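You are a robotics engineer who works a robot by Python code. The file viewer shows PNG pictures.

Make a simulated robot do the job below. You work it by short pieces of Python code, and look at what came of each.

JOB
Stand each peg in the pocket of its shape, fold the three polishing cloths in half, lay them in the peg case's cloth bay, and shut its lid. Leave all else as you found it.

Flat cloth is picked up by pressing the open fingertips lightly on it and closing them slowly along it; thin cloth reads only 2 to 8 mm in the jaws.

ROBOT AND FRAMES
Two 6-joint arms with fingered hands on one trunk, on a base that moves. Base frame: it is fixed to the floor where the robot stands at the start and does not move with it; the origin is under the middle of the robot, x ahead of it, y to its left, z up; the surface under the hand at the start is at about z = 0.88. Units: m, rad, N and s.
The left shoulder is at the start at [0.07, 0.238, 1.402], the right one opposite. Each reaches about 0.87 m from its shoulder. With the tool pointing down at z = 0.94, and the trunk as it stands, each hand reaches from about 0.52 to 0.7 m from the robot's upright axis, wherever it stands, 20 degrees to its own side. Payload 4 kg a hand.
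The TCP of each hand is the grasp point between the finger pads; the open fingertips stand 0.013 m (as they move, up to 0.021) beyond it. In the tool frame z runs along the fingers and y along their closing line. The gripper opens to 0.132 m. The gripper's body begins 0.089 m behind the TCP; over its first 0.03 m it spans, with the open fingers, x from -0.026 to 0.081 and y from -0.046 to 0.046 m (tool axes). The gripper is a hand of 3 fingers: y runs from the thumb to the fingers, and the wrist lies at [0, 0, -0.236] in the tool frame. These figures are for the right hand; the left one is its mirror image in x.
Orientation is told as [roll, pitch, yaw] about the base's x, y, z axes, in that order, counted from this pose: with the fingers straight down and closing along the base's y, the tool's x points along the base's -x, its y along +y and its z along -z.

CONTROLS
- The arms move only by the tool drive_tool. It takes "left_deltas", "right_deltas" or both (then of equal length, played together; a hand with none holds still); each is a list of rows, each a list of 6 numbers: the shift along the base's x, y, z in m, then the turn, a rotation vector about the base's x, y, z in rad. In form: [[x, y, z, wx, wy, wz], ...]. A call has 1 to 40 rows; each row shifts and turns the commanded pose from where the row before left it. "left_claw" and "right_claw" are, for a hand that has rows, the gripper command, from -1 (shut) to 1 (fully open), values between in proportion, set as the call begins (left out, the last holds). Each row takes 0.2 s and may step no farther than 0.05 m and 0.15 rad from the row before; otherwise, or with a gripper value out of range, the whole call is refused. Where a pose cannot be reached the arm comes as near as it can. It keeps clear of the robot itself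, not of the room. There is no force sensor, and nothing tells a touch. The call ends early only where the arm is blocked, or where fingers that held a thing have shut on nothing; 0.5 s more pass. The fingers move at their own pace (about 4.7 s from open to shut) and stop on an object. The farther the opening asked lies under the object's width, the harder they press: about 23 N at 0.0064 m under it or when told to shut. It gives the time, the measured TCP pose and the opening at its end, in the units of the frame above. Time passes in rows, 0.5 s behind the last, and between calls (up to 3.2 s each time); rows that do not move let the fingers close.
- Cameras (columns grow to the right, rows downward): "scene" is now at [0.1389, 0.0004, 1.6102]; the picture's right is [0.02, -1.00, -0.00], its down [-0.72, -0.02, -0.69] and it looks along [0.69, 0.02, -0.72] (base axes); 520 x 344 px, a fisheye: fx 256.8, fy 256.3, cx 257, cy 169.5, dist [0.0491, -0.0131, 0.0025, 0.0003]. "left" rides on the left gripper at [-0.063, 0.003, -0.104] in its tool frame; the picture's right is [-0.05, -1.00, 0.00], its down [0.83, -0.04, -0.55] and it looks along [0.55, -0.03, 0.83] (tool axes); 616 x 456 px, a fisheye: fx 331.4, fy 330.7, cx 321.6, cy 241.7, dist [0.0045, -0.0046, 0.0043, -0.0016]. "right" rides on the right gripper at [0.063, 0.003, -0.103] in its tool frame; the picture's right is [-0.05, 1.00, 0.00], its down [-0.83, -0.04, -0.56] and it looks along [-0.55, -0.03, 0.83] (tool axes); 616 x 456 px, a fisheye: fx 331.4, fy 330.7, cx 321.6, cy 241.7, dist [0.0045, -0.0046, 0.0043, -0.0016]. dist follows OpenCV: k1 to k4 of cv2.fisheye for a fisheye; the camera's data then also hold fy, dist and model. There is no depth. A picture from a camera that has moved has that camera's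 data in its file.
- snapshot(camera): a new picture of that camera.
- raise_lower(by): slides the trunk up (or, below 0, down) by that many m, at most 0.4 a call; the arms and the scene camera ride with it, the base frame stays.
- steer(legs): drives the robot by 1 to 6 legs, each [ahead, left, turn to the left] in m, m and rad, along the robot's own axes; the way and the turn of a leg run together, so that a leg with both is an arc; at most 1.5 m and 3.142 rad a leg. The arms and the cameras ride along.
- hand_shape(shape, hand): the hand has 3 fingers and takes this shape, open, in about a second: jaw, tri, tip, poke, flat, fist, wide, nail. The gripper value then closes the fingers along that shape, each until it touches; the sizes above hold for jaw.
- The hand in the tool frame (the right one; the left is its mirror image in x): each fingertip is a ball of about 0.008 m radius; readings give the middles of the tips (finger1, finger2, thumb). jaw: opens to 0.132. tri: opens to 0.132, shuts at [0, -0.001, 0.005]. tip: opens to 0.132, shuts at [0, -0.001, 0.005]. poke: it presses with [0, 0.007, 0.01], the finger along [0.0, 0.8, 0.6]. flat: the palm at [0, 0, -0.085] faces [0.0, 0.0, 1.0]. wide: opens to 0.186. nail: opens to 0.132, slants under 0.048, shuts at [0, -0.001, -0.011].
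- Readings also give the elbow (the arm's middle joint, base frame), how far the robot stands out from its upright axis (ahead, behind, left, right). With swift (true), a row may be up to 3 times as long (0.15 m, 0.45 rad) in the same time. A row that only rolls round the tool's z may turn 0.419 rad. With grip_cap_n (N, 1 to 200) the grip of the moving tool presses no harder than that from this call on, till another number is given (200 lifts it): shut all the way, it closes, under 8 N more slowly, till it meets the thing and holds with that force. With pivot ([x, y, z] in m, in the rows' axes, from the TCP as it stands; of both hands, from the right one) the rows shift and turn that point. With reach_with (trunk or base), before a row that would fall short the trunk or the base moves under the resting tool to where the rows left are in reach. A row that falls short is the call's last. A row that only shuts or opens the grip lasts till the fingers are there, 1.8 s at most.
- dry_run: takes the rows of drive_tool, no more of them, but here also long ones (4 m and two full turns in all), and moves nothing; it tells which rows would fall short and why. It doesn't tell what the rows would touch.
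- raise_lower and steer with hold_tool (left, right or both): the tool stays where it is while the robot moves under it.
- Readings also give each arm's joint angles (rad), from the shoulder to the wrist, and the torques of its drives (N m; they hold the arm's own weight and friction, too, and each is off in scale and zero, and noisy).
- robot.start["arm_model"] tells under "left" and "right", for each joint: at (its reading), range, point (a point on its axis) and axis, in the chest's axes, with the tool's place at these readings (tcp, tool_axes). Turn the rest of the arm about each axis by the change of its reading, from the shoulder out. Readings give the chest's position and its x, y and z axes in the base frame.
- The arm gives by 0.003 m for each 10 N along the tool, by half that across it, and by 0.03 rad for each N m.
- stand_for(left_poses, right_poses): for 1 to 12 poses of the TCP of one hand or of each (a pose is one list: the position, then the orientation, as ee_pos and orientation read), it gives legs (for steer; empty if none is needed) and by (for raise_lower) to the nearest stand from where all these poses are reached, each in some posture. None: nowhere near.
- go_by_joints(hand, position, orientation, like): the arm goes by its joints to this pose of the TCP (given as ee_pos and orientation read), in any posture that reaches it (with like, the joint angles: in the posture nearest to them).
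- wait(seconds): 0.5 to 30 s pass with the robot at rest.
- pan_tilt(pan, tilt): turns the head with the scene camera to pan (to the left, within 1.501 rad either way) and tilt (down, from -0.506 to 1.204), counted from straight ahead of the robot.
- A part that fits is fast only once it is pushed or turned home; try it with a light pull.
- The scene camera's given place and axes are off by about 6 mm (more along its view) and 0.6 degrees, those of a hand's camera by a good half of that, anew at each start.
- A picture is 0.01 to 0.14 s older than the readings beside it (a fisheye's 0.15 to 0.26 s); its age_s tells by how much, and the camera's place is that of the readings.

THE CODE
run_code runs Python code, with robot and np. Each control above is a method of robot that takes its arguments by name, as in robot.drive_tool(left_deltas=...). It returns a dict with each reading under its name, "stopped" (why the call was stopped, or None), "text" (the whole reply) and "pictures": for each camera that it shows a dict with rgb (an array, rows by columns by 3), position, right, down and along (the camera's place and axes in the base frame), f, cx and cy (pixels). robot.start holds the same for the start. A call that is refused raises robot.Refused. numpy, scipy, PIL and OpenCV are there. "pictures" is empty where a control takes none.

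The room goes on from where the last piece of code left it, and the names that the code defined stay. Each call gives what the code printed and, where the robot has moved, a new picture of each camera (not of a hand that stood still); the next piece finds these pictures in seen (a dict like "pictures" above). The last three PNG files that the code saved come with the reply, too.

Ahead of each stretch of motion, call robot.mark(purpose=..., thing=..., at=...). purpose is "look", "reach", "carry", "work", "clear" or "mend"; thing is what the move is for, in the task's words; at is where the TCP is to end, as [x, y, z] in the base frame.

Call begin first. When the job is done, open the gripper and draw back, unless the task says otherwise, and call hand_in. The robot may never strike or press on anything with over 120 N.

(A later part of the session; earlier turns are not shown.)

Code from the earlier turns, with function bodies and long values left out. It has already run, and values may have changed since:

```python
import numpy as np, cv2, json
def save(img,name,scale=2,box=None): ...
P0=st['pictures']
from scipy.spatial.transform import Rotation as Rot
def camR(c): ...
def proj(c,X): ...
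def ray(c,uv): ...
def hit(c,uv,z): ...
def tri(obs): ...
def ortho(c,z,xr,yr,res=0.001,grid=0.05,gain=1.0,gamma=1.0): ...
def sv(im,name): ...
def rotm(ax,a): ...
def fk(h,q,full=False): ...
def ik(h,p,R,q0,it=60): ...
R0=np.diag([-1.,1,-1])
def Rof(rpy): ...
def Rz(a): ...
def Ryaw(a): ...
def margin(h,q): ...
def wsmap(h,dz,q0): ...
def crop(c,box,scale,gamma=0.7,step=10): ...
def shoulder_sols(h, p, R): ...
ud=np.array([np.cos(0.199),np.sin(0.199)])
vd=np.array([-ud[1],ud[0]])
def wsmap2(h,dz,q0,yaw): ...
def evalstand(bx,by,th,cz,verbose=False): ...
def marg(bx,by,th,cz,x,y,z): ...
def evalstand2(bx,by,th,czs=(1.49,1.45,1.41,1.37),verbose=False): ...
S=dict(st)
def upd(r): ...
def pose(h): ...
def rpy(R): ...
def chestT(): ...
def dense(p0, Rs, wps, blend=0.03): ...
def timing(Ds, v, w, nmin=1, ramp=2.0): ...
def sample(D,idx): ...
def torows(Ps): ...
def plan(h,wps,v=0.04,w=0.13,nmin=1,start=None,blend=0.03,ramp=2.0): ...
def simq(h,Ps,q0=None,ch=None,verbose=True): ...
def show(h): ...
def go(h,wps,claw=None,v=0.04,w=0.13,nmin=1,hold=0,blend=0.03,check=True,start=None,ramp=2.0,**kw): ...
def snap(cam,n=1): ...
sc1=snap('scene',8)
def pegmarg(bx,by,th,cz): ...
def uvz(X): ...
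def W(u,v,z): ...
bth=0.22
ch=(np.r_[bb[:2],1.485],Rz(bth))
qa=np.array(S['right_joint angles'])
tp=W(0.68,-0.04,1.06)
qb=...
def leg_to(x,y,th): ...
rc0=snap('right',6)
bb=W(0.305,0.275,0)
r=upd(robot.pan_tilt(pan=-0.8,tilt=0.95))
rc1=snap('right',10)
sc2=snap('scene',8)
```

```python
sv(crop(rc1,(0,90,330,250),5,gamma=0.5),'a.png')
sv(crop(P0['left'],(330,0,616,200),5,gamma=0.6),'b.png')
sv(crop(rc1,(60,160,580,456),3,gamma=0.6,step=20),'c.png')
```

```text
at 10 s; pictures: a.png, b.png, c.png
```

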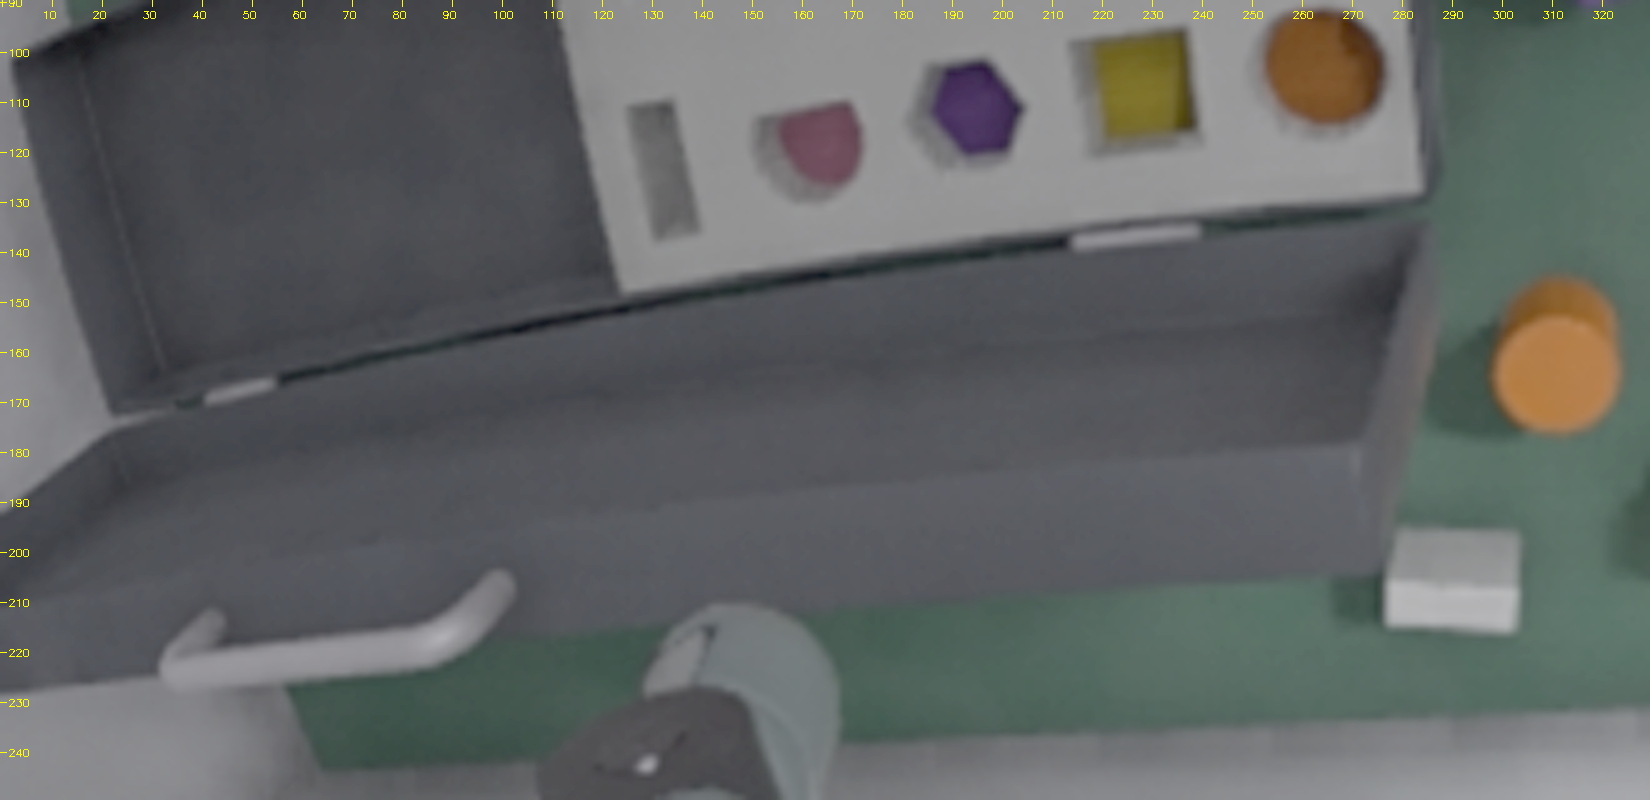

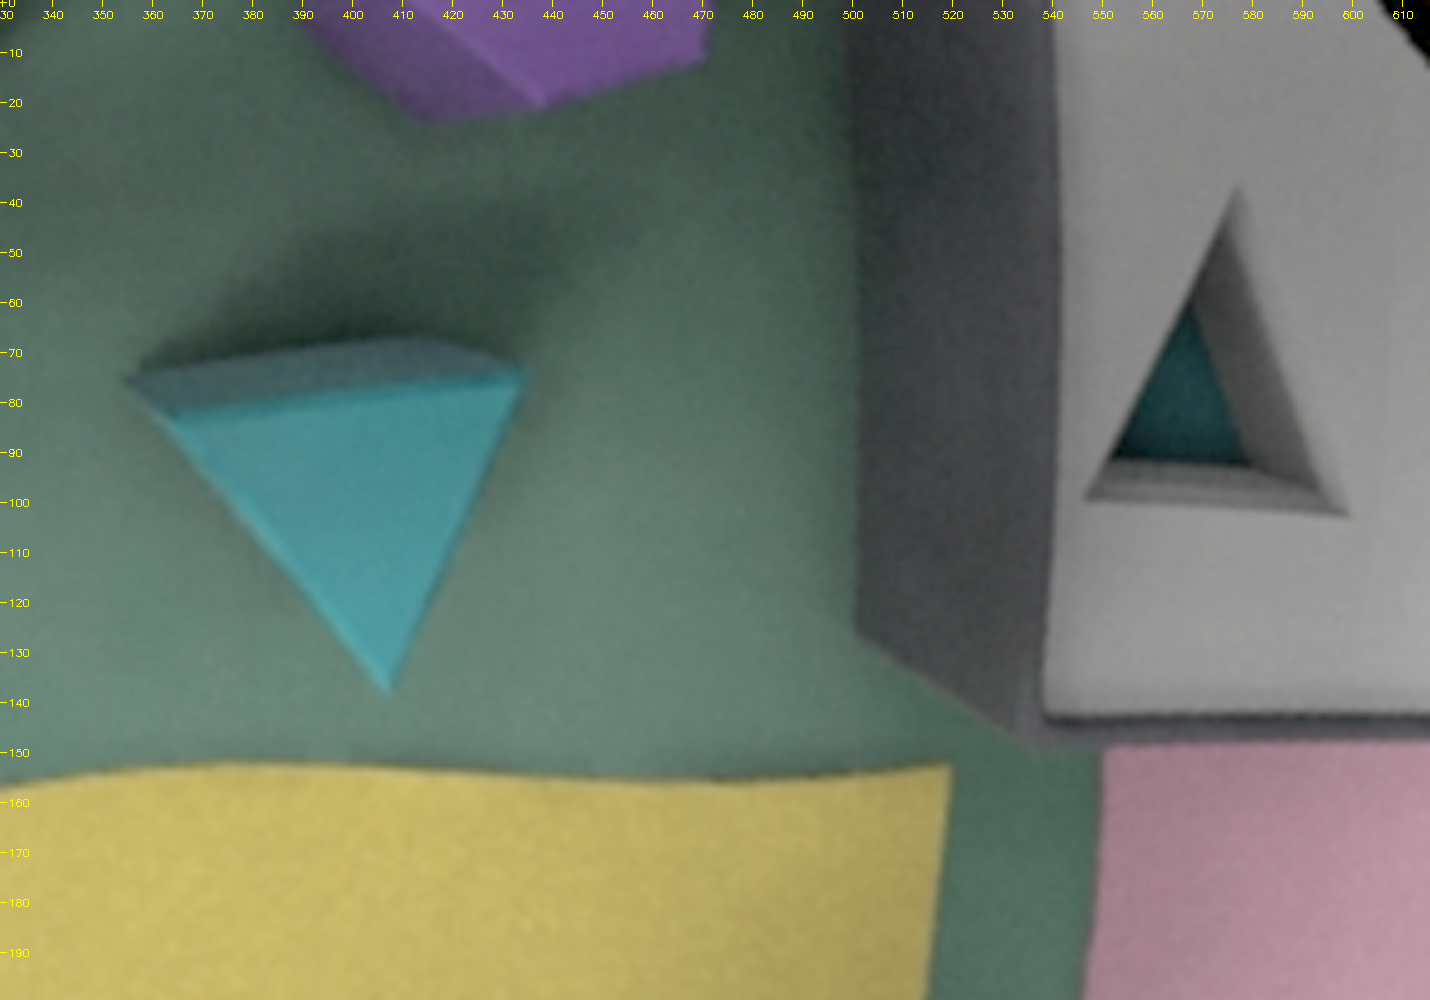

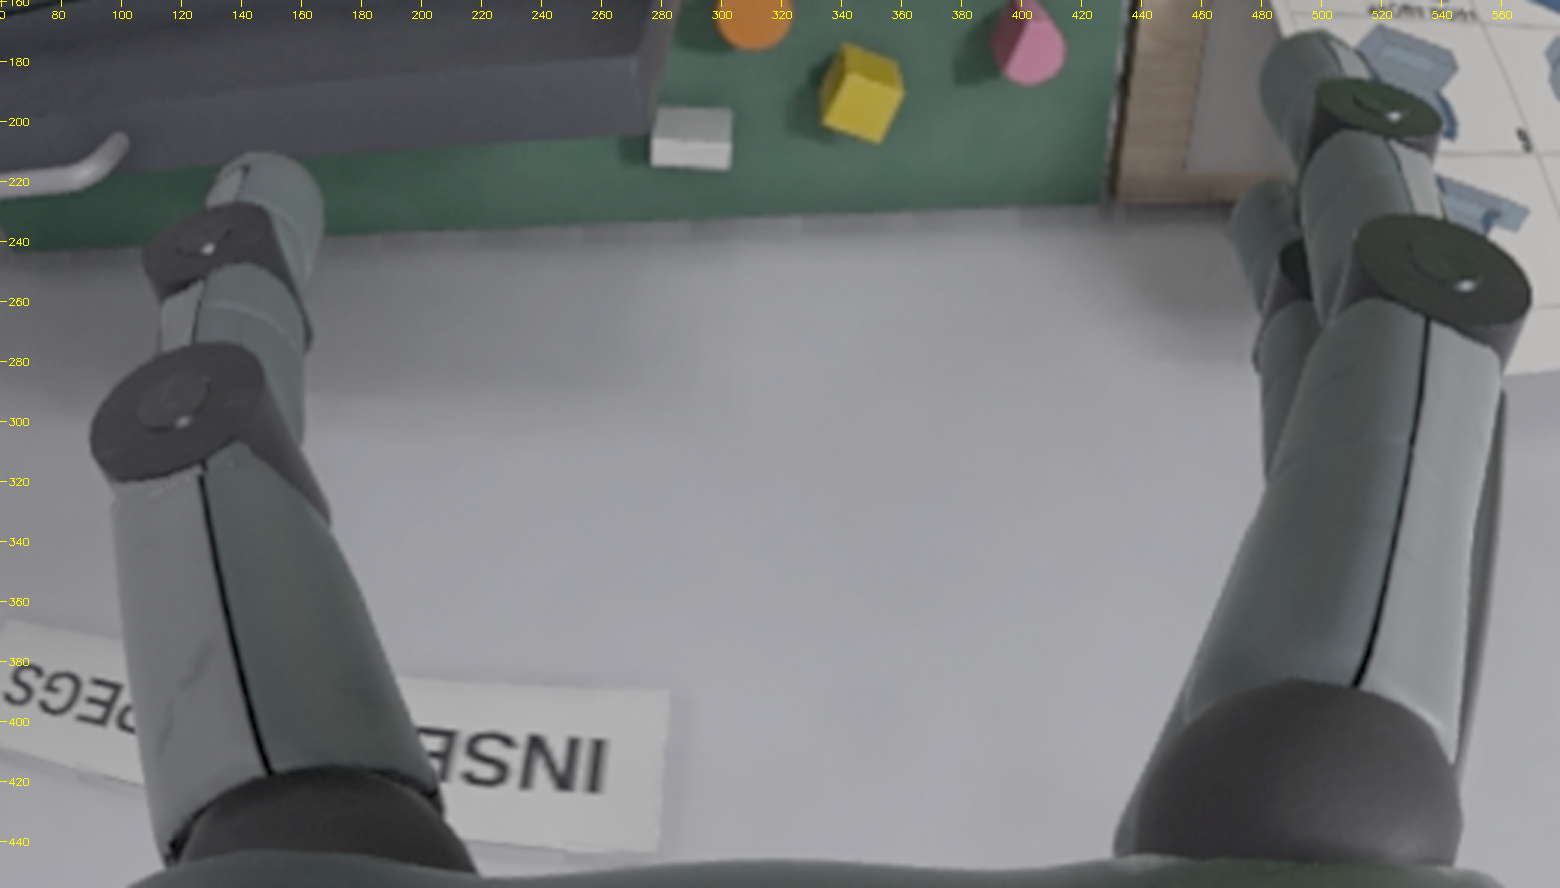

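```python
from scipy.optimize import least_squares
def corr(c,d,w=None):
    # d: 6 offsets in camera axes (pos, rotvec); w: optional world correction (6) about camera position
    R=camR(c); o=dict(c); pos=np.array(c['position'])+R@d[:3]; R2=R@Rot.from_rotvec(d[3:]).as_matrix()
    if w is not None:
        pos=pos+w[:3]; R2=Rot.from_rotvec(w[3:]).as_matrix()@R2
    o['position']=pos;o['right'],o['down'],o['along']=R2.T; return o
V={'rc0':(rc0,'right',0),'rc1':(rc1,'right',1),'sc1':(sc1,'scene',0),'sc2':(sc2,'scene',1),'l0':(P0['left'],'left',0)}
OBS={'bNL':dict(rc1=(276,24),sc1=(255,203.5),l0=(538,142.5),sc2=(278,206)),
'bFL':dict(rc1=(284.3,128.3),sc2=(244.7,177.3),sc1=(247.3,168.6)),
'bFR':dict(rc1=(123.5,148.3),sc2=(296.8,135.7),sc1=(319.5,159.7),rc0=(381,332.5)),
'bNR':dict(rc1=(105.5,59),sc2=(328.3,158.5),sc1=(335,190.5),rc0=(367.5,271)),
'pinkFR':dict(rc1=(111.3,46.3),sc1=(337.5,203),rc0=(355,246.5)),
'greyFL':dict(rc1=(99,53),sc1=(344.7,200.5),rc0=(339,252.3)),
'yelFL':dict(rc1=(429.5,14.5),l0=(184,190),rc0=(607.5,190.5)),
'yelFR':dict(l0=(519.7,152.3),sc1=(261.3,216)),
'yelNL':dict(l0=(262.3,383.5),sc1=(187.3,299.5)),
'yelNR':dict(rc0=(506.7,65),sc1=(275,288.3)),
'pinkNL':dict(sc1=(284.5,285),rc0=(489.7,69.5)),
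'greyNR':dict(sc1=(429,245.3),rc0=(149.5,155)),
'red':dict(rc1=(366.3,79.3),sc2=(231.7,212.3),sc1=(214.3,187.3)),
'orange':dict(rc1=(310.8,164.3),sc2=(225,172.5),sc1=(234.6,158.3)),
'white':dict(rc1=(289.8,210.8),sc2=(218.5,154)),
't1':dict(rc1=(334.8,25.7),l0=(407,139)),'t2':dict(rc1=(322.5,48.7),l0=(435.5,73.5),sc2=(255,210.3)),'t3':dict(rc1=(350,45.3),l0=(362.5,82.5)),
'hingeL':dict(rc1=(226.5,137),sc2=(262,161.5),sc1=(271,164.3)),
'hingeR':dict(rc1=(48,167.7),sc2=(324,112.3),sc1=(364,153),rc0=(282,352.5)),
'lidInL':dict(rc1=(273.5,178),sc2=(241,143),sc1=(245.3,130)),
'lidOutL':dict(rc1=(275.5,204),sc2=(234,137.3),sc1=(244,124.7)),
'lidInR':dict(sc1=(393.5,118.5),rc0=(230,429),sc2=(342,73.5)),
'lidOutR':dict(sc1=(390,113.8),rc0=(237,435.5),sc2=(337,70)),
'hTopL':dict(sc1=(313,113.3),rc0=(427,424),rc1=(88,218),sc2=(288,99)),
'hTopR':dict(sc1=(341.5,112.3),rc0=(360,435.5),rc1=(35,223.5),sc2=(308,87)),
'deskBL':dict(rc1=(427.5,227.5),sc2=(156.5,189),sc1=(180,148.5)),
'caseFR':dict(rc1=(22,172),sc2=(335.5,104),rc0=(240.5,358.5),sc1=(383,151.5)),
'caseNR':dict(rc1=(2,102),sc2=(364,122.5),rc0=(204,303)),
}
pn=list(OBS); X0=np.array([tri([(V[k][0],uv) for k,uv in OBS[n].items()])[0] for n in pn])
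def cams(x):
    off={'right':x[0:6],'scene':x[6:12],'left':x[12:18]}; b=x[18:21]; out={}
    for i,(k,(c,t,s)) in enumerate(V.items()):
        w=x[21+6*i:27+6*i].copy()
        if s==0: w[:3]+=np.r_[b[:2],0]+np.cross([0,0,b[2]],c['position']); w[5]+=b[2]
        out[k]=corr(c,off[t],w)
    return out
NP=21+6*len(V)
sig=np.r_[[.002]*3,[.004]*3,[.004]*3,[.007]*3,[.002]*3,[.004]*3,.005,.005,.005,np.tile([.0008]*3+[.0015]*3,len(V))]
tablepts=[pn.index(n) for n in ('pinkFR','greyFL','yelFL','yelFR','yelNL','yelNR','pinkNL','greyNR')]
def resf(x):
    cs=cams(x); X=x[NP:].reshape(-1,3); r=[x[:NP]/sig]
    for i,n in enumerate(pn):
        for k,uv in OBS[n].items(): r.append((proj(cs[k],X[i])-uv)/0.5)
    z=X[tablepts,2]; r.append((z-z.mean())/0.0005); z=X[:4,2]; r.append((z-z.mean())/0.0005)
    return np.concatenate(r)
sol=least_squares(resf,np.r_[np.zeros(NP),X0.ravel()],loss='soft_l1',x_scale=0.01)
x=sol.x; print(np.round(x[:18].reshape(3,6)*1000,1),np.round(x[18:21]*1000,1),sol.cost)
CS=cams(x); XB=dict(zip(pn,x[NP:].reshape(-1,3)))
for n in pn: print(n,np.round(XB[n],4),uvz(XB[n]),{k:np.round(proj(CS[k],XB[n])-uv,1).tolist() for k,uv in OBS[n].items()})
OFF={'right':x[0:6].copy(),'scene':x[6:12].copy(),'left':x[12:18].copy()}
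```

```text
[[ 0.2  1.7 -2.1 -2.1  0.9  3.3]
 [ 3.1  7.7  4.   0.9 15.7 -7.1]
 [ 0.2 -0.4  0.9 -1.3  0.5 -1. ]] [-1.4 -0.6 -1.8] 35.660139854549094
bNL [0.6335 0.0012 0.9211] [ 0.6212 -0.1241  0.9211] {'rc1': [-0.2, 0.1], 'sc1': [0.0, -0.2], 'l0': [-0.3, 0.0], 'sc2': [0.6, -0.3]}
bFL [0.7907 0.0341 0.921 ] [ 0.7819 -0.1229  0.921 ] {'rc1': [-0.0, -0.0], 'sc2': [0.0, -0.4], 'sc1': [-0.4, 0.1]}
bFR [ 0.8484 -0.2472  0.921 ] [ 0.7828 -0.4101  0.921 ] {'rc1': [-0.1, -0.1], 'sc2': [-0.2, 0.0], 'sc1': [0.1, -0.0], 'rc0': [0.1, 0.2]}
bNR [ 0.6906 -0.2787  0.921 ] [ 0.6219 -0.4098  0.921 ] {'rc1': [-0.0, 0.0], 'sc2': [0.1, -0.1], 'sc1': [-0.0, 0.5], 'rc0': [0.1, 0.1]}
pinkFR [ 0.6706 -0.2959  0.8773] [ 0.5989 -0.4226  0.8773] {'rc1': [0.3, -0.0], 'sc1': [0.0, -0.0], 'rc0': [-0.2, 0.0]}
greyFL [ 0.6811 -0.3238  0.8773] [ 0.6036 -0.452   0.8773] {'rc1': [0.2, -0.0], 'sc1': [-0.5, 0.2], 'rc0': [-0.3, 0.1]}
yelFL [0.5678 0.2279 0.8775] [0.6016 0.1112 0.8775] {'rc1': [0.3, 0.5], 'l0': [0.1, 0.0], 'rc0': [-1.1, -0.6]}
yelFR [ 0.614  -0.0187  0.8771] [ 0.5981 -0.1397  0.8771] {'l0': [0.1, 0.1], 'sc1': [-0.6, -0.2]}
yelNL [0.3181 0.185  0.8772] [0.3484 0.1184 0.8772] {'l0': [0.0, 0.1], 'sc1': [-0.0, -0.1]}
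yelNR [ 0.3635 -0.0624  0.8772] [ 0.344  -0.133   0.8772] {'rc0': [0.3, -0.0], 'sc1': [0.5, -0.1]}
pinkNL [ 0.3737 -0.0912  0.8771] [ 0.3483 -0.1633  0.8771] {'sc1': [1.0, -0.2], 'rc0': [0.3, -0.1]}
greyNR [ 0.4759 -0.6132  0.8773] [ 0.3453 -0.6952  0.8773] {'sc1': [-0.3, 0.2], 'rc0': [-0.1, 0.1]}
red [0.6955 0.1427 0.9228] [0.7099 0.0024 0.9228] {'rc1': [0.2, 0.1], 'sc2': [0.1, -0.2], 'sc1': [0.2, 0.2]}
orange [0.8437 0.0832 0.9222] [ 0.8435 -0.0852  0.9222] {'rc1': [0.1, 0.1], 'sc2': [0.2, 0.0], 'sc1': [0.1, 0.0]}
white [0.9381 0.0596 0.9128] [ 0.9313 -0.127   0.9128] {'rc1': [0.1, 0.1], 'sc2': [0.3, 0.1]}
t1 [0.6238 0.0841 0.9215] [ 0.6281 -0.0409  0.9215] {'rc1': [0.3, -0.3], 'l0': [0.1, -0.1]}
t2 [0.6606 0.0729 0.9185] [ 0.662  -0.0592  0.9185] {'rc1': [0.4, -0.5], 'l0': [0.1, -0.2], 'sc2': [0.8, 0.2]}
t3 [0.6509 0.1101 0.9182] [ 0.6598 -0.0208  0.9182] {'rc1': [-0.3, 0.9], 'l0': [-0.1, 0.2]}
hingeL [ 0.815  -0.0553  0.922 ] [ 0.788  -0.2153  0.922 ] {'rc1': [0.0, -0.0], 'sc2': [-0.1, -0.2], 'sc1': [0.0, 0.1]}
hingeR [ 0.8961 -0.4478  0.9222] [ 0.7898 -0.6161  0.9222] {'rc1': [-0.1, 0.0], 'sc2': [0.1, -0.1], 'sc1': [-0.3, -0.0], 'rc0': [-0.0, -0.1]}
lidInL [0.8021 0.0402 1.0922] [ 0.7942 -0.1191  1.0922] {'rc1': [-0.4, -0.1], 'sc2': [-1.0, 0.3], 'sc1': [-0.7, -0.2]}
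lidOutL [0.8338 0.0453 1.0911] [ 0.8263 -0.1204  1.0911] {'rc1': [-0.3, -0.1], 'sc2': [-0.8, 0.5], 'sc1': [-0.4, -0.4]}
lidInR [ 0.9236 -0.5388  1.0887] [ 0.7989 -0.7107  1.0887] {'sc1': [0.3, -0.2], 'rc0': [0.1, -0.2], 'sc2': [0.0, -0.2]}
lidOutR [ 0.9498 -0.532   1.0913] [ 0.8259 -0.7093  1.0913] {'sc1': [0.1, 0.1], 'rc0': [-0.0, 0.1], 'sc2': [-0.2, 0.2]}
hTopL [ 0.8694 -0.1921  1.117 ] [ 0.8143 -0.3601  1.117 ] {'sc1': [0.1, 1.0], 'rc0': [0.0, 0.4], 'rc1': [0.0, 0.1], 'sc2': [-0.0, 0.3]}
hTopR [ 0.8919 -0.3027  1.116 ] [ 0.8144 -0.473   1.116 ] {'sc1': [0.5, 0.4], 'rc0': [-0.0, 0.4], 'rc1': [0.2, -0.2], 'sc2': [-0.4, -0.1]}
deskBL [0.9504 0.3311 0.876 ] [0.9971 0.1367 0.876 ] {'rc1': [0.0, -0.3], 'sc2': [-0.9, 0.0], 'sc1': [0.8, -0.3]}
caseFR [ 0.9098 -0.5395  0.9236] [ 0.7852 -0.7087  0.9236] {'rc1': [-0.6, 0.4], 'sc2': [0.3, -0.1], 'rc0': [0.1, -1.7], 'sc1': [-1.0, -0.2]}
caseNR [ 0.7523 -0.5754  0.9186] [ 0.6237 -0.7127  0.9186] {'rc1': [0.0, 0.2], 'sc2': [0.6, -0.1], 'rc0': [0.1, -0.1]}
at 10 s; pictures: none, as the robot has not moved
```

```python
DA=0.199
def Wv(P):
    P=np.asarray(P,float); return np.stack([P[...,0]*ud[0]+P[...,1]*vd[0],P[...,0]*ud[1]+P[...,1]*vd[1],P[...,2]],-1)
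def UV(X):
    X=np.asarray(X,float); return np.stack([X[...,:2]@ud,X[...,:2]@vd,X[...,2]],-1)
def dortho(c,z,ur,vr,res=0.00025,grid=0.02,gamma=0.6,gain=1.0,polys=None,fmt='%.2f'):
    us=ur[1]-np.arange(int(round((ur[1]-ur[0])/res)))*res; vs=vr[1]-np.arange(int(round((vr[1]-vr[0])/res)))*res
    U,Vv=np.meshgrid(us,vs,indexing='ij')
    uv=proj(c,Wv(np.stack([U,Vv,np.full_like(U,z)],-1))).astype(np.float32)
    im=cv2.remap(c.get('rgbf',c['rgb']).astype(np.float32),uv[...,0],uv[...,1],cv2.INTER_CUBIC)
    im=(np.clip(im/255.*gain,0,1)**gamma*255).astype(np.uint8).copy()
    if grid:
        ov=im.copy()
        for x in np.arange(np.ceil(ur[0]/grid)*grid,ur[1],grid):
            r=int(round((ur[1]-x)/res)); cv2.line(ov,(0,r),(im.shape[1],r),(255,255,255),1)
            for I in (im,ov): cv2.putText(I,fmt%x,(2,r-2),0,0.4,(255,255,0),1)
        for y in np.arange(np.ceil(vr[0]/grid)*grid,vr[1],grid):
            q=int(round((vr[1]-y)/res)); cv2.line(ov,(q,0),(q,im.shape[0]),(255,255,255),1)
            for I in (im,ov): cv2.putText(I,fmt%y,(q+2,12),0,0.4,(255,255,0),1)
        im=cv2.addWeighted(im,0.8,ov,0.2,0)
    for pl,col in (polys or []):
        pl=np.asarray(pl); pts=np.stack([(vr[1]-pl[:,1])/res,(ur[1]-pl[:,0])/res],1)
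        cv2.polylines(im,[np.round(pts*16).astype(np.int32)],True,col,1,cv2.LINE_AA,4)
    return im
sv(dortho(CS['rc1'],0.922,(0.61,0.96),(-0.17,0.14),res=0.00025),'a.png')
sv(dortho(CS['rc1'],0.921,(0.60,0.80),(-0.43,-0.11),res=0.0002),'b.png')
```

```text
at 10 s; pictures: a.png, b.png
```

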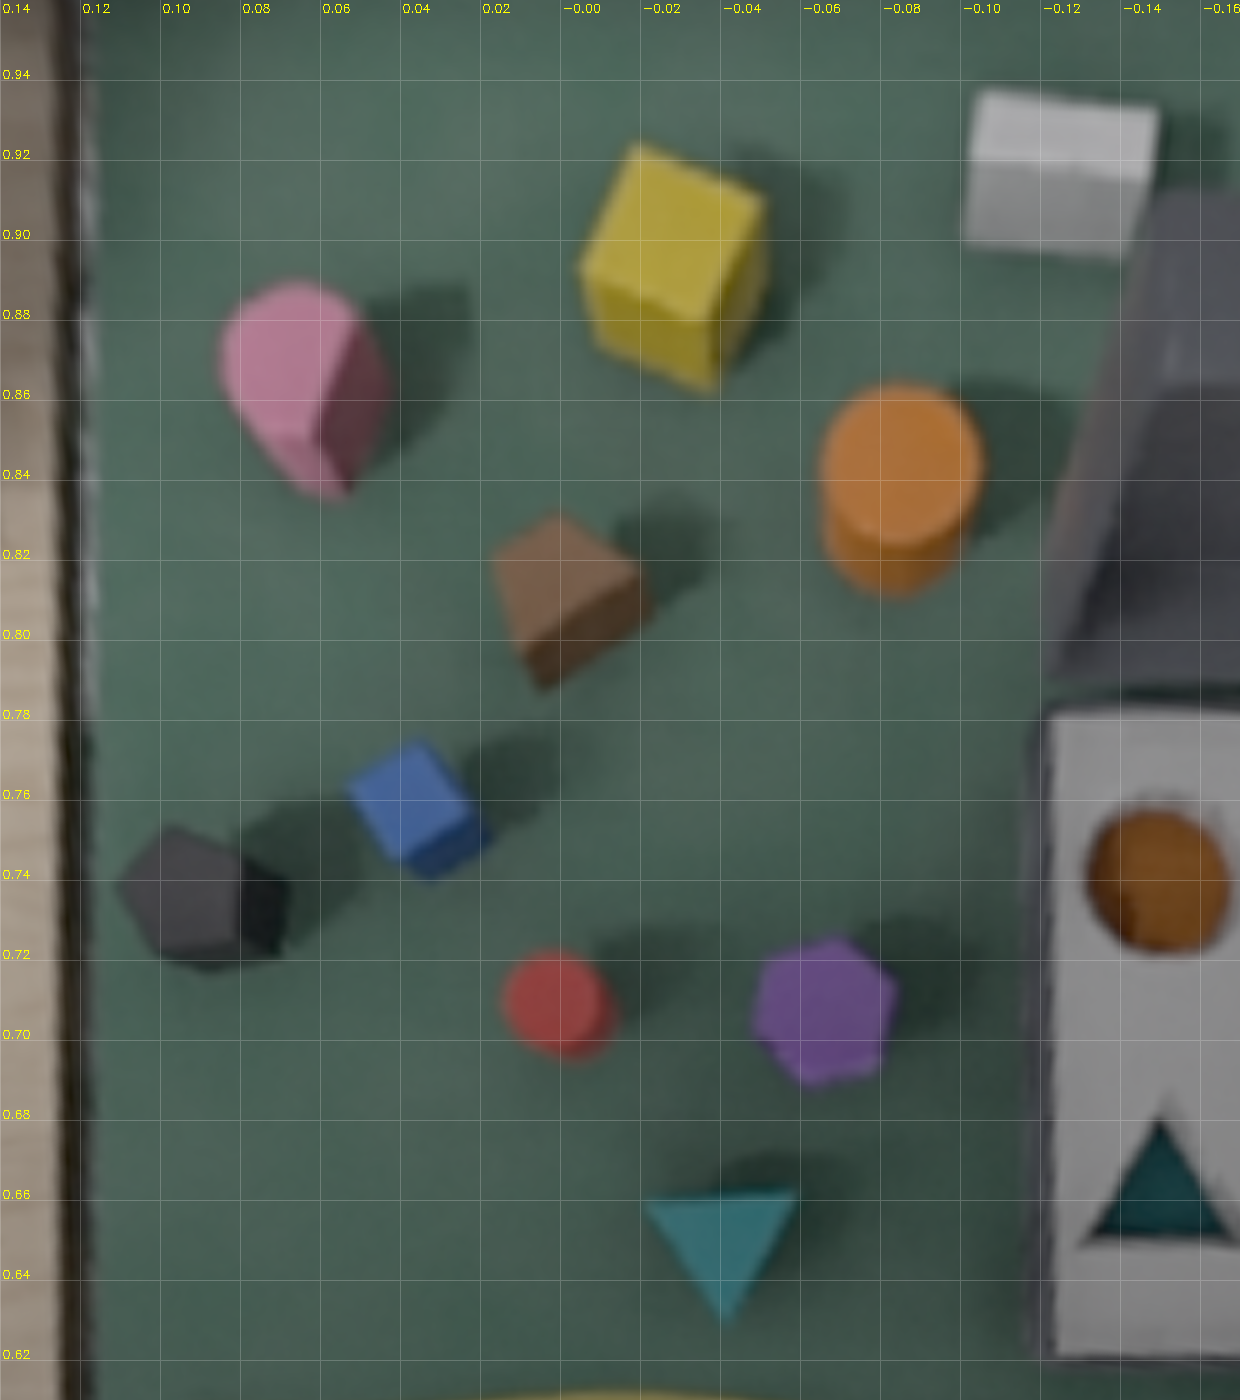

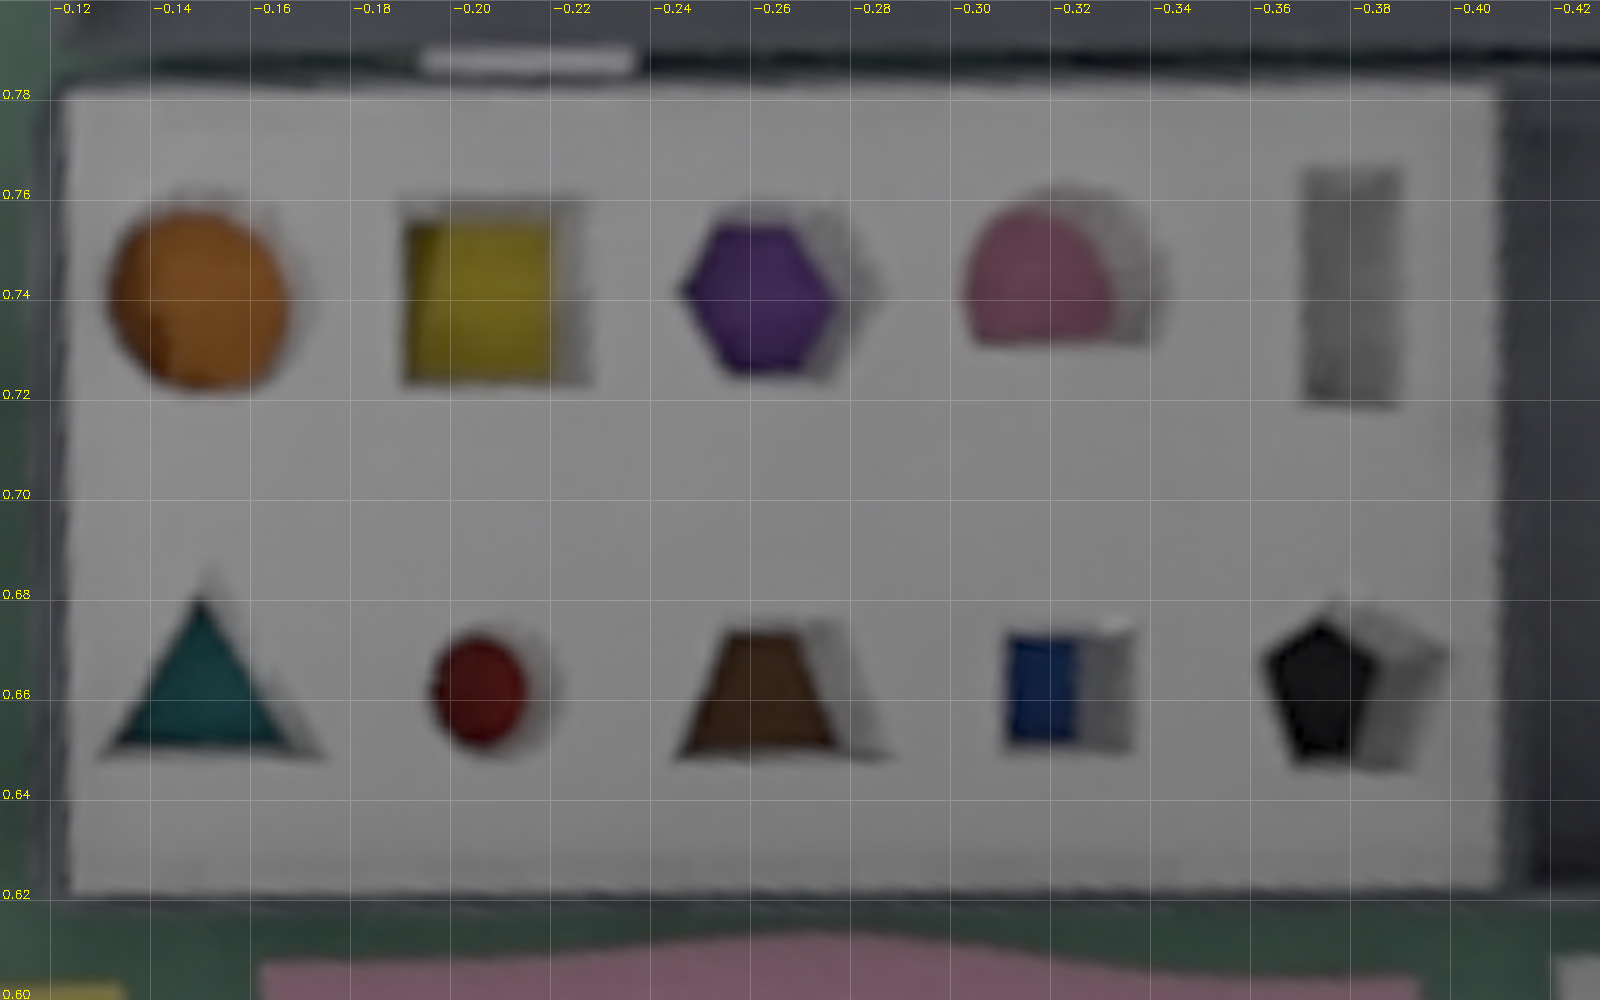

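```python
def planeview(c,o,ex,ey,xr,yr,res=0.0005,grid=0.02,gamma=0.55):
    xs=np.arange(xr[0],xr[1],res); ys=np.arange(yr[1],yr[0],-res)
    X,Y=np.meshgrid(xs,ys); Pw=o+X[...,None]*ex+Y[...,None]*ey
    uv=proj(c,Pw).astype(np.float32)
    im=cv2.remap(c.get('rgbf',c['rgb']).astype(np.float32),uv[...,0],uv[...,1],cv2.INTER_CUBIC)
    im=(np.clip(im/255.,0,1)**gamma*255).astype(np.uint8).copy(); ov=im.copy()
    for x in np.arange(np.ceil(xr[0]/grid)*grid,xr[1],grid):
        q=int(round((x-xr[0])/res)); cv2.line(ov,(q,0),(q,im.shape[0]),(255,255,255),1)
        for I in (im,ov): cv2.putText(I,'%d'%round(x*1000),(q+2,12),0,0.4,(255,255,0),1)
    for y in np.arange(np.ceil(yr[0]/grid)*grid,yr[1],grid):
        r=int(round((yr[1]-y)/res)); cv2.line(ov,(0,r),(im.shape[1],r),(255,255,255),1)
        for I in (im,ov): cv2.putText(I,'%d'%round(y*1000),(2,r-2),0,0.4,(255,255,0),1)
    return cv2.addWeighted(im,0.75,ov,0.25,0)
def handview(c,p):
    d=p-c['position']; d[2]=0; d/=np.linalg.norm(d); ex=np.array([d[1],-d[0],0]); print('view dir deg',np.degrees(np.arctan2(d[1],d[0])))
    return planeview(c,p,ex,np.array([0,0,1.]),(-0.14,0.2),(-0.04,0.33),0.0004)
a=handview(CS['sc1'],np.array(sc1['S']['right_ee_pos'])); b=handview(CS['sc2'],np.array(sc2['S']['right_ee_pos']))
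sv(np.hstack([a,b]),'a.png')
```

```text
view dir deg -49.98549000366264
view dir deg -29.642749117157493
at 10 s; pictures: a.png
```

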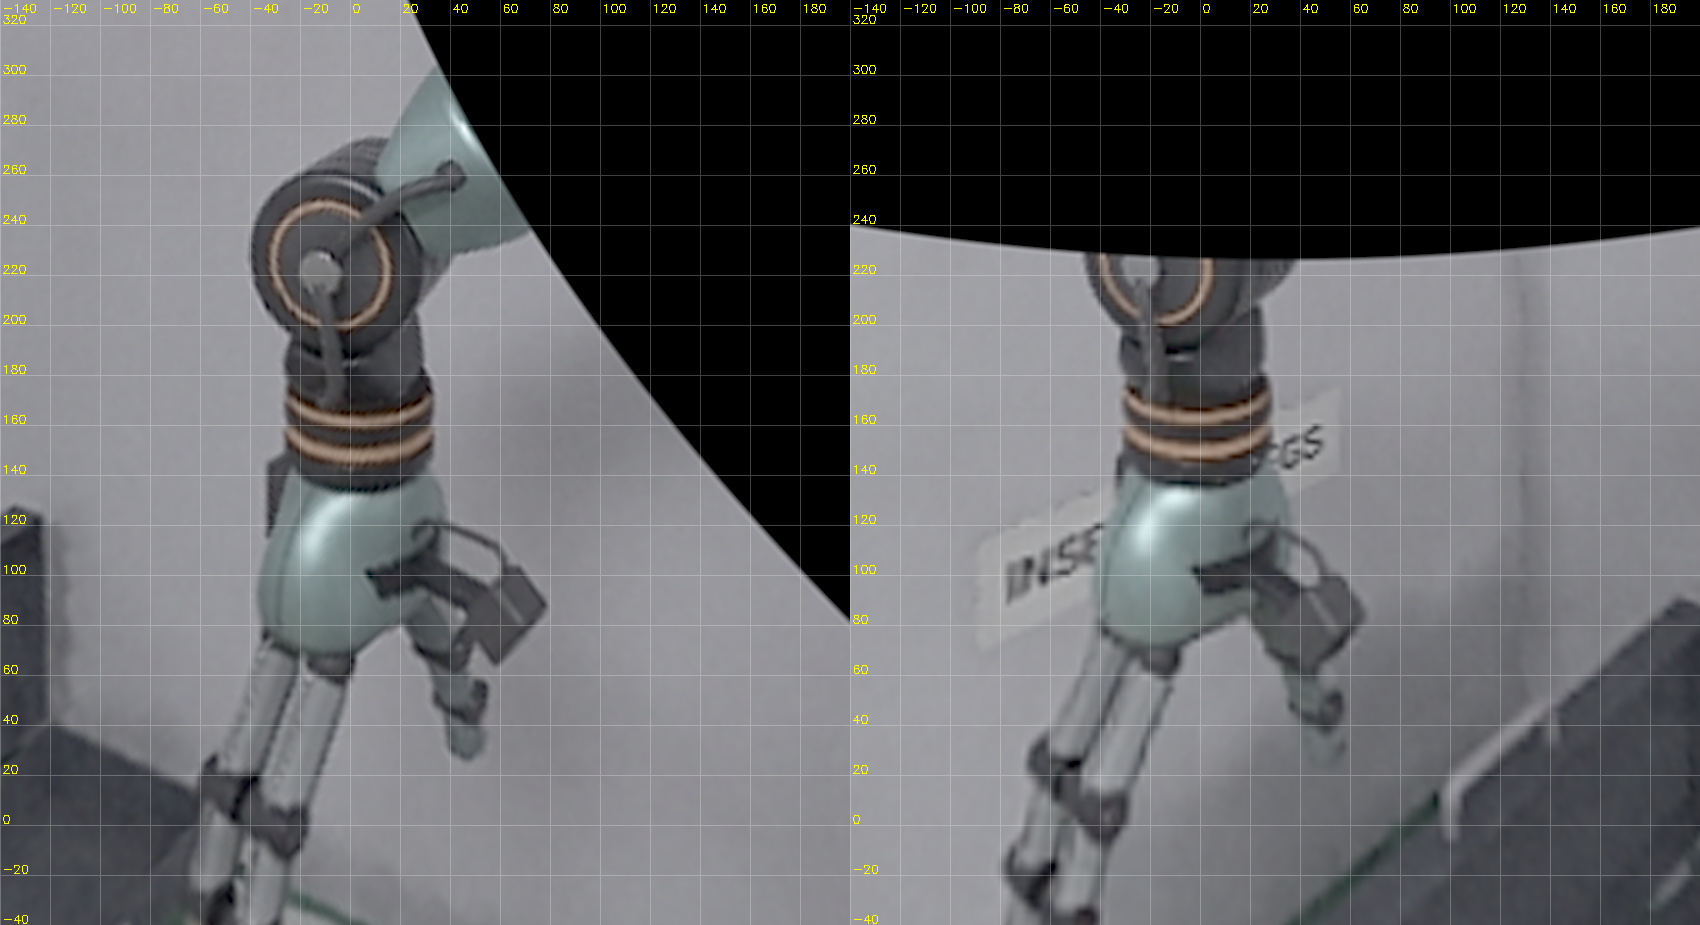

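```python
def Rh(psi,lean=0.):
    # desk-frame yaw psi (deg); lean (deg) >0 tips the wrist toward the camera side
    return Rz(DA+np.radians(psi))@rotm([0,1,0],-np.radians(lean))@R0
ch=chestT(); qa=np.array(S['right_joint angles'])
for tp,lean in [((0.72,0.02,1.12),25),((0.73,0.03,1.10),20),((0.76,0.03,1.15),35)]:
    p=W(*tp); R=Rh(0,lean)
    qb,ok=ik('right',ch[1].T@(p-ch[0]),ch[1].T@R,np.array([0,0.3,0,1.9,0.3,-1.8,-1.6])); print(tp,ok,np.round(qb,2))
    pa=pose('right')[0]; dv=(p-pa)/np.linalg.norm(p-pa)
    for t in np.linspace(0,1,11)[2:]:
        pp,RR,pts,_=fk('right',qa+(qb-qa)*t,True); pw=ch[0]+ch[1]@pp; Rw=ch[1]@RR
        e=pw-pa; print('  ',round(t,1),'tcp',uvz(pw),'dev %.3f'%np.linalg.norm(e-dv*(e@dv)),'tips',uvz(pw+Rw@[0,0.084,0.013]),uvz(pw+Rw@[0,-0.084,0.013]))
```

```text
(0.72, 0.02, 1.12) True [-0.16  0.13  0.    2.4   0.11 -1.8  -1.45]
   0.2 tcp [0.8041 0.0286 1.3334] dev 0.124 tips [0.7723 0.1034 1.3583] [ 0.8479 -0.0309  1.2913]
   0.3 tcp [0.8445 0.0295 1.3684] dev 0.163 tips [0.8093 0.103  1.3924] [ 0.8976 -0.0278  1.3347]
   0.4 tcp [ 0.8743 -0.002   1.3926] dev 0.175 tips [0.8484 0.0764 1.4129] [ 0.9228 -0.0677  1.369 ]
   0.5 tcp [ 0.8882 -0.0515  1.3895] dev 0.169 tips [0.8822 0.0314 1.4076] [ 0.9194 -0.1284  1.3713]
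   0.6 tcp [ 0.8835 -0.0982  1.3535] dev 0.160 tips [ 0.9012 -0.0164  1.3683] [ 0.8918 -0.1813  1.3374]
   0.7 tcp [ 0.861  -0.1217  1.2911] dev 0.150 tips [ 0.8967 -0.0448  1.2976] [ 0.8497 -0.205   1.2784]
   0.8 tcp [ 0.8234 -0.1091  1.2184] dev 0.128 tips [ 0.8641 -0.0347  1.2126] [ 0.8038 -0.1915  1.2113]
   0.9 tcp [ 0.775  -0.0586  1.1556] dev 0.079 tips [0.8049 0.0196 1.1409] [ 0.7616 -0.1424  1.1509]
   1.0 tcp [0.72 0.02 1.12] dev 0.000 tips [0.7255 0.104  1.1082] [ 0.7255 -0.064   1.1082]
(0.73, 0.03, 1.1) True [-0.09  0.04  0.    2.29  0.03 -1.85 -1.53]
   0.2 tcp [0.8166 0.02   1.3426] dev 0.129 tips [0.7846 0.0952 1.3658] [ 0.8617 -0.0401  1.3027]
   0.3 tcp [0.8602 0.013  1.381 ] dev 0.169 tips [0.8261 0.0879 1.4021] [ 0.9134 -0.0464  1.3514]
   0.4 tcp [ 0.8904 -0.0273  1.4055] dev 0.183 tips [0.8682 0.0529 1.4226] [ 0.936  -0.0965  1.3864]
   0.5 tcp [ 0.9025 -0.0842  1.3983] dev 0.182 tips [ 9.0300e-01 -6.0000e-04  1.4137e+00] [ 0.9276 -0.164   1.3838]
   0.6 tcp [ 0.8953 -0.1338  1.3541] dev 0.180 tips [ 0.921  -0.0537  1.3665] [ 0.8953 -0.2178  1.3411]
   0.7 tcp [ 0.8706 -0.1539  1.2817] dev 0.175 tips [ 0.914  -0.0808  1.2849] [ 0.8508 -0.236   1.2722]
   0.8 tcp [ 0.8322 -0.1311  1.2002] dev 0.151 tips [ 0.8784 -0.0605  1.1901] [ 0.8058 -0.2118  1.1968]
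   0.9 tcp [ 0.7841 -0.0654  1.1332] dev 0.093 tips [0.8163 0.0111 1.1148] [ 0.7667 -0.1486  1.1312]
   1.0 tcp [0.73 0.03 1.1 ] dev 0.000 tips [0.7344 0.114  1.0878] [ 0.7344 -0.054   1.0878]
(0.76, 0.03, 1.15) True [-0.12  0.04  0.    2.4   0.02 -1.67 -1.52]
   0.2 tcp [0.7999 0.0294 1.3326] dev 0.114 tips [0.7659 0.1034 1.357 ] [ 0.8455 -0.0291  1.291 ]
   0.3 tcp [0.8388 0.0344 1.3684] dev 0.160 tips [0.8002 0.1066 1.3911] [ 0.8948 -0.0209  1.3363]
   0.4 tcp [0.8686 0.0084 1.3962] dev 0.182 tips [0.8381 0.0856 1.4142] [ 0.9211 -0.0552  1.3754]
   0.5 tcp [ 0.8847 -0.0363  1.3993] dev 0.183 tips [0.8731 0.0464 1.415 ] [ 0.9211 -0.1117  1.3847]
   0.6 tcp [ 0.885  -0.0805  1.3711] dev 0.170 tips [0.8968 0.0026 1.3847] [ 0.8991 -0.1633  1.358 ]
   0.7 tcp [ 0.8701 -0.1043  1.316 ] dev 0.152 tips [ 0.9008 -0.0254  1.3235] [ 0.8646 -0.1884  1.3048]
   0.8 tcp [ 0.8423 -0.0943  1.2483] dev 0.123 tips [ 0.88   -0.0182  1.2455] [ 0.8274 -0.1777  1.2411]
   0.9 tcp [ 0.8046 -0.0471  1.1871] dev 0.075 tips [0.8342 0.0318 1.1757] [ 0.7944 -0.1313  1.1819]
   1.0 tcp [0.76 0.03 1.15] dev 0.000 tips [0.7675 0.114  1.1394] [ 0.7675 -0.054   1.1394]
at 10 s; pictures: none, as the robot has not moved
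```

```python
p=W(0.72,0.02,1.12); R=Rh(0,25)
qb,ok=ik('right',ch[1].T@(p-ch[0]),ch[1].T@R,np.array([0,0.3,0,1.9,0.3,-1.8,-1.6]))
robot.mark(purpose='reach',thing='red round peg',at=list(map(float,W(0.71,0.002,0.914))))
r=upd(robot.go_by_joints(hand='right',position=list(map(float,p)),orientation=list(map(float,rpy(R))),like=list(map(float,qb))))
print(r['text'])
rc2=snap('right',8)
```

```text
t: 16.4
left_ee_pos: [0.5522, 0.7688, 1.0704]
left_orientation: [-0.002, -0.298, 0.22]
left_opening: 0.132
left_shape: jaw
left_fingertips: [[-0.0115, 0.074, 0.0052], [0.0127, 0.0747, 0.0047], [0.0001, -0.0746, 0.0035]]
left_joint angles: [-0.337, 0.984, 0.0, 2.192, 0.759, -1.344, 2.093]
left_joint torques: [3.65, 7.37, 0.38, 2.66, -0.02, 0.1, 0.0]
left_elbow: [0.173, 0.82, 1.305]
right_ee_pos: [0.7024, 0.1619, 1.1197]
right_orientation: [-0.005, -0.438, 0.201]
right_opening: 0.132
right_shape: jaw
right_fingertips: [[0.0123, 0.0741, 0.0039], [-0.0122, 0.0739, 0.0048], [-0.0001, -0.0752, 0.0034]]
right_joint angles: [-0.166, 0.12, 0.0, 2.409, 0.089, -1.799, -1.466]
right_joint torques: [3.56, 2.33, 0.25, 4.61, 0.18, 0.39, 0.11]
right_elbow: [0.349, 0.059, 1.163]
trunk travel left (down, up): [-0.927, 0.013]
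robot x, y, heading: [0.2423, 0.3141, 0.217]
stands out: [0.44, 0.26, 0.59, 0.34]
chest position: [0.2451, 0.3204, 1.4816]
chest axes: [[0.9764, 0.2161, -0.0013], [-0.2161, 0.9764, -0.0006], [0.0011, 0.0009, 1.0]]
head pan, tilt: [-0.798, 0.949]
at 16 s; pictures: scene, right
```

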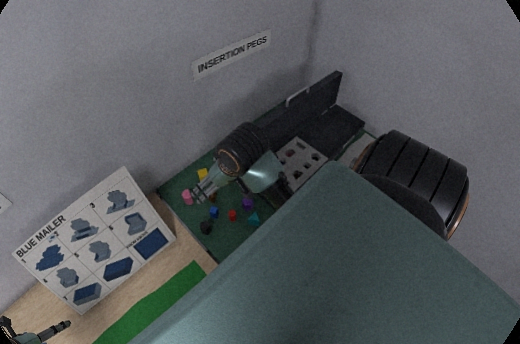

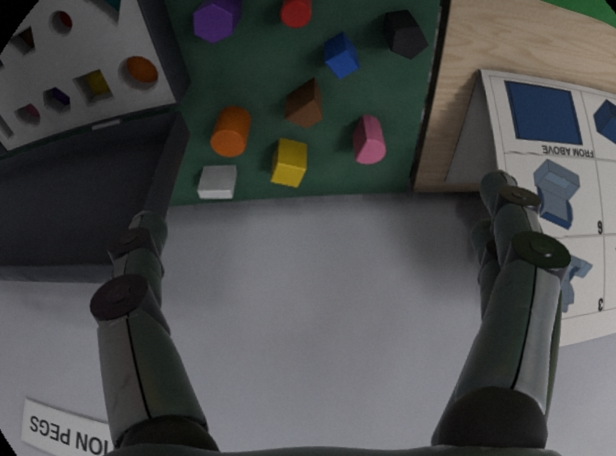

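```python
def cl(wd): return float(np.clip(wd/0.132*2-1,-1,1))
r=go('right',[(W(0.708,0.002,0.975),Rh(0))],claw=cl(0.044),nmin=14)
rc3=snap('right',8)
print(S['right_fingertips'])
sv(crop(rc3,(0,0,616,456),2.5,gamma=0.7,step=20),'a.png')
```

```text
rows 14 stopped None err mm [-0.7  0.2  0.1] rot deg [ 0.48  0.21 -0.12]
right [0.6929 0.1421 0.9751] rpy deg [ 0.5  0.1 11.3] open 0.0446 q [-0.04  0.14  0.    1.86  0.15 -1.82 -1.51] chest z 1.4816
[[0.0118, 0.0306, 0.0046], [-0.0124, 0.0297, 0.0056], [0.001, -0.0322, 0.0041]]
at 20 s; pictures: scene, right, a.png
```

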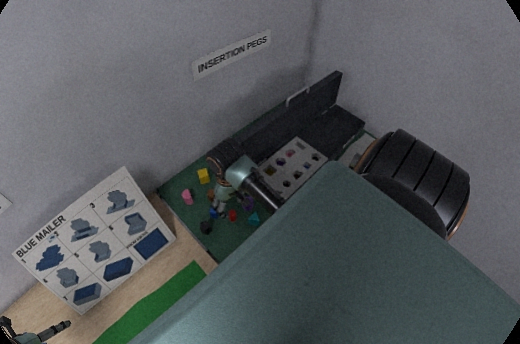

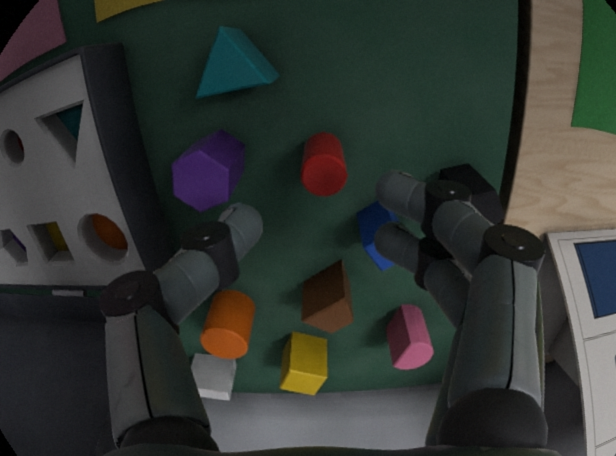

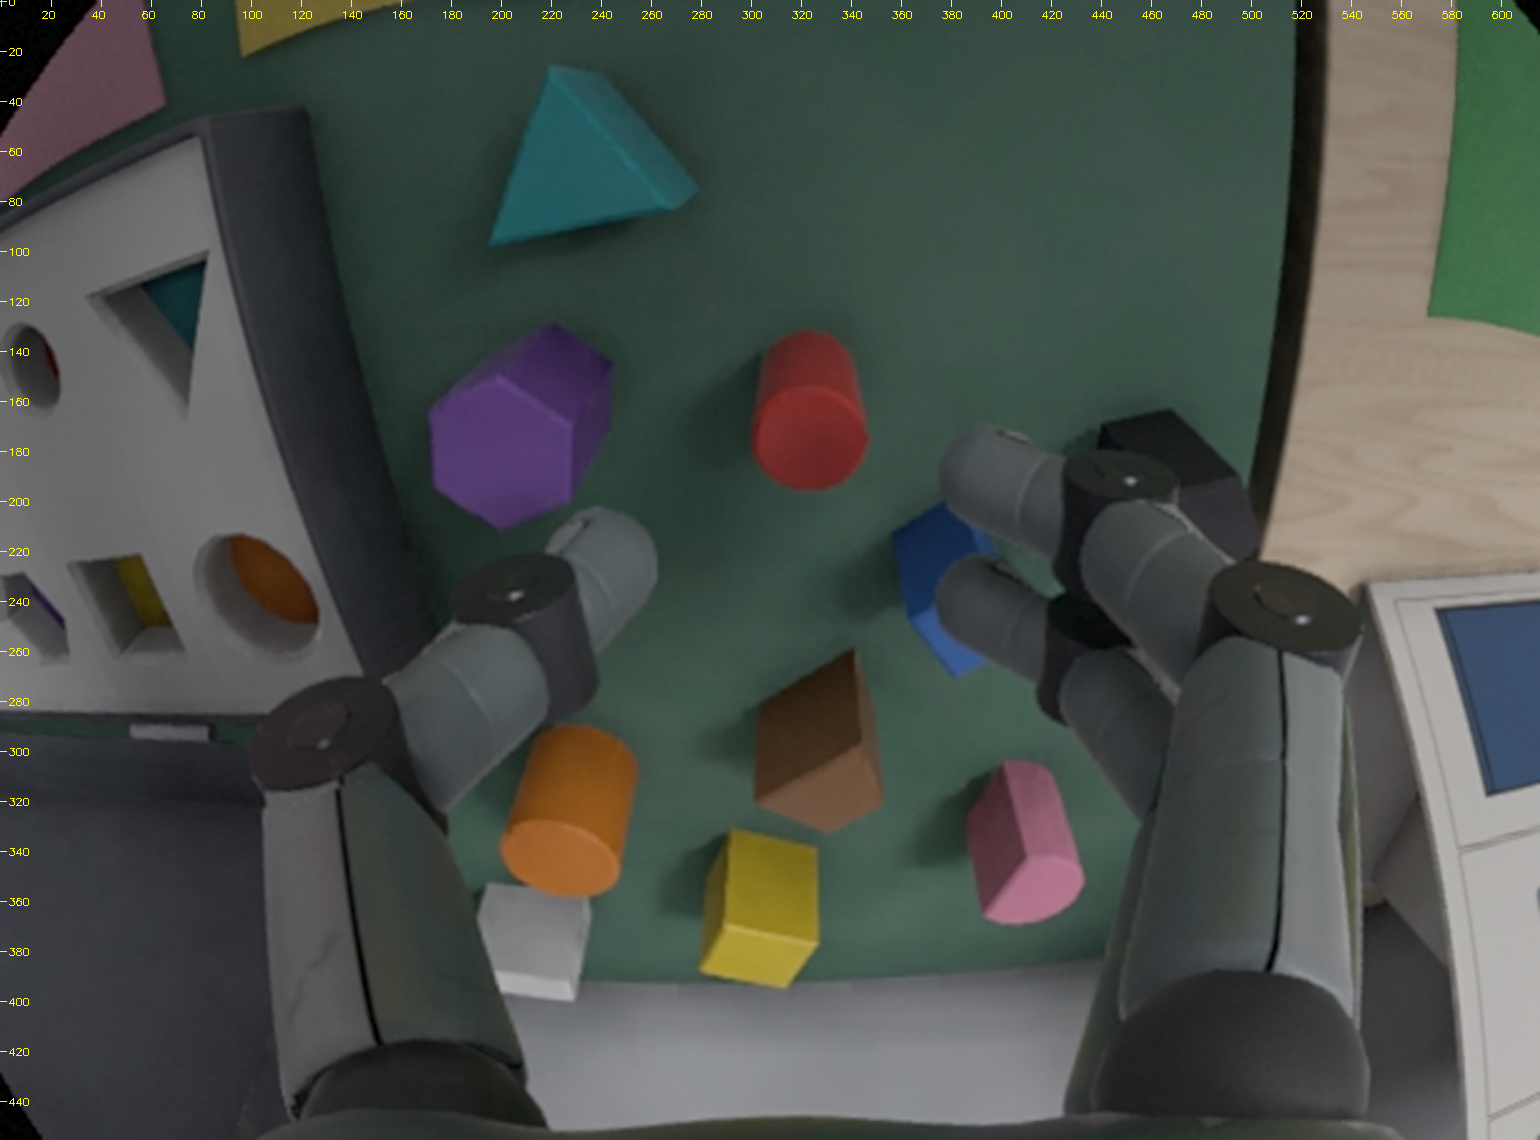

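```python
def cam2tool(c,h='right'):
    p=np.array(c['S'][h+'_ee_pos']);R=Rof(c['S'][h+'_orientation']); o=dict(c)
    o['position']=R.T@(c['position']-p); Rc=R.T@camR(c); o['right'],o['down'],o['along']=Rc.T; return o
for c in (rc0,rc1,rc2,rc3):
    t=cam2tool(c); print(np.round(t['position'],4),np.round(t['right'],4),np.round(t['along'],4))
ct=corr(cam2tool(rc3),OFF['right'])
def hitx(c,uv,x):
    d=ray(c,uv); return np.round(c['position']+d*(x-c['position'][0])/d[0],4)
for n,uv,x in [('f1 k2',(448,191),0.021),('f1 k1',(514,241),0.023),('th k2',(205,235),0.010),('th k1',(130,292),0.011),('f1 tip',(395,189),0.012),('f2 tip',(391,240),-0.012),('th tip',(241,224),0)]:
    print(n,hitx(ct,uv,x))
print(np.round(proj(ct,np.array(S['right_fingertips'])),1))
sv(crop(rc3,(0,40,170,300),5,gamma=0.6),'a.png')
sv(crop(rc3,(170,110,420,270),6,gamma=0.6),'b.png')
```

```text
[ 0.064   0.0031 -0.103 ] [-0.0523  0.9986  0.0014] [-0.5544 -0.0302  0.8317]
[ 0.064   0.0033 -0.103 ] [-0.0527  0.9986  0.0017] [-0.554  -0.0307  0.832 ]
[ 0.0642  0.0032 -0.1034] [-0.053   0.9986  0.0017] [-0.5545 -0.0308  0.8316]
[ 0.064   0.0033 -0.1029] [-0.0522  0.9986  0.0018] [-0.5544 -0.0305  0.8317]
f1 k2 [ 0.021   0.0402 -0.017 ]
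f1 k1 [ 0.023   0.0466 -0.0483]
th k2 [ 0.01   -0.0374 -0.0184]
th k1 [ 0.011  -0.0516 -0.0473]
f1 tip [0.012  0.0279 0.0043]
f2 tip [-0.012   0.028   0.0063]
th tip [ 0.     -0.0318  0.0046]
[[401.9 189. ]
 [395.2 241.5]
 [239.2 222.6]]
at 20 s; pictures: a.png, b.png
```

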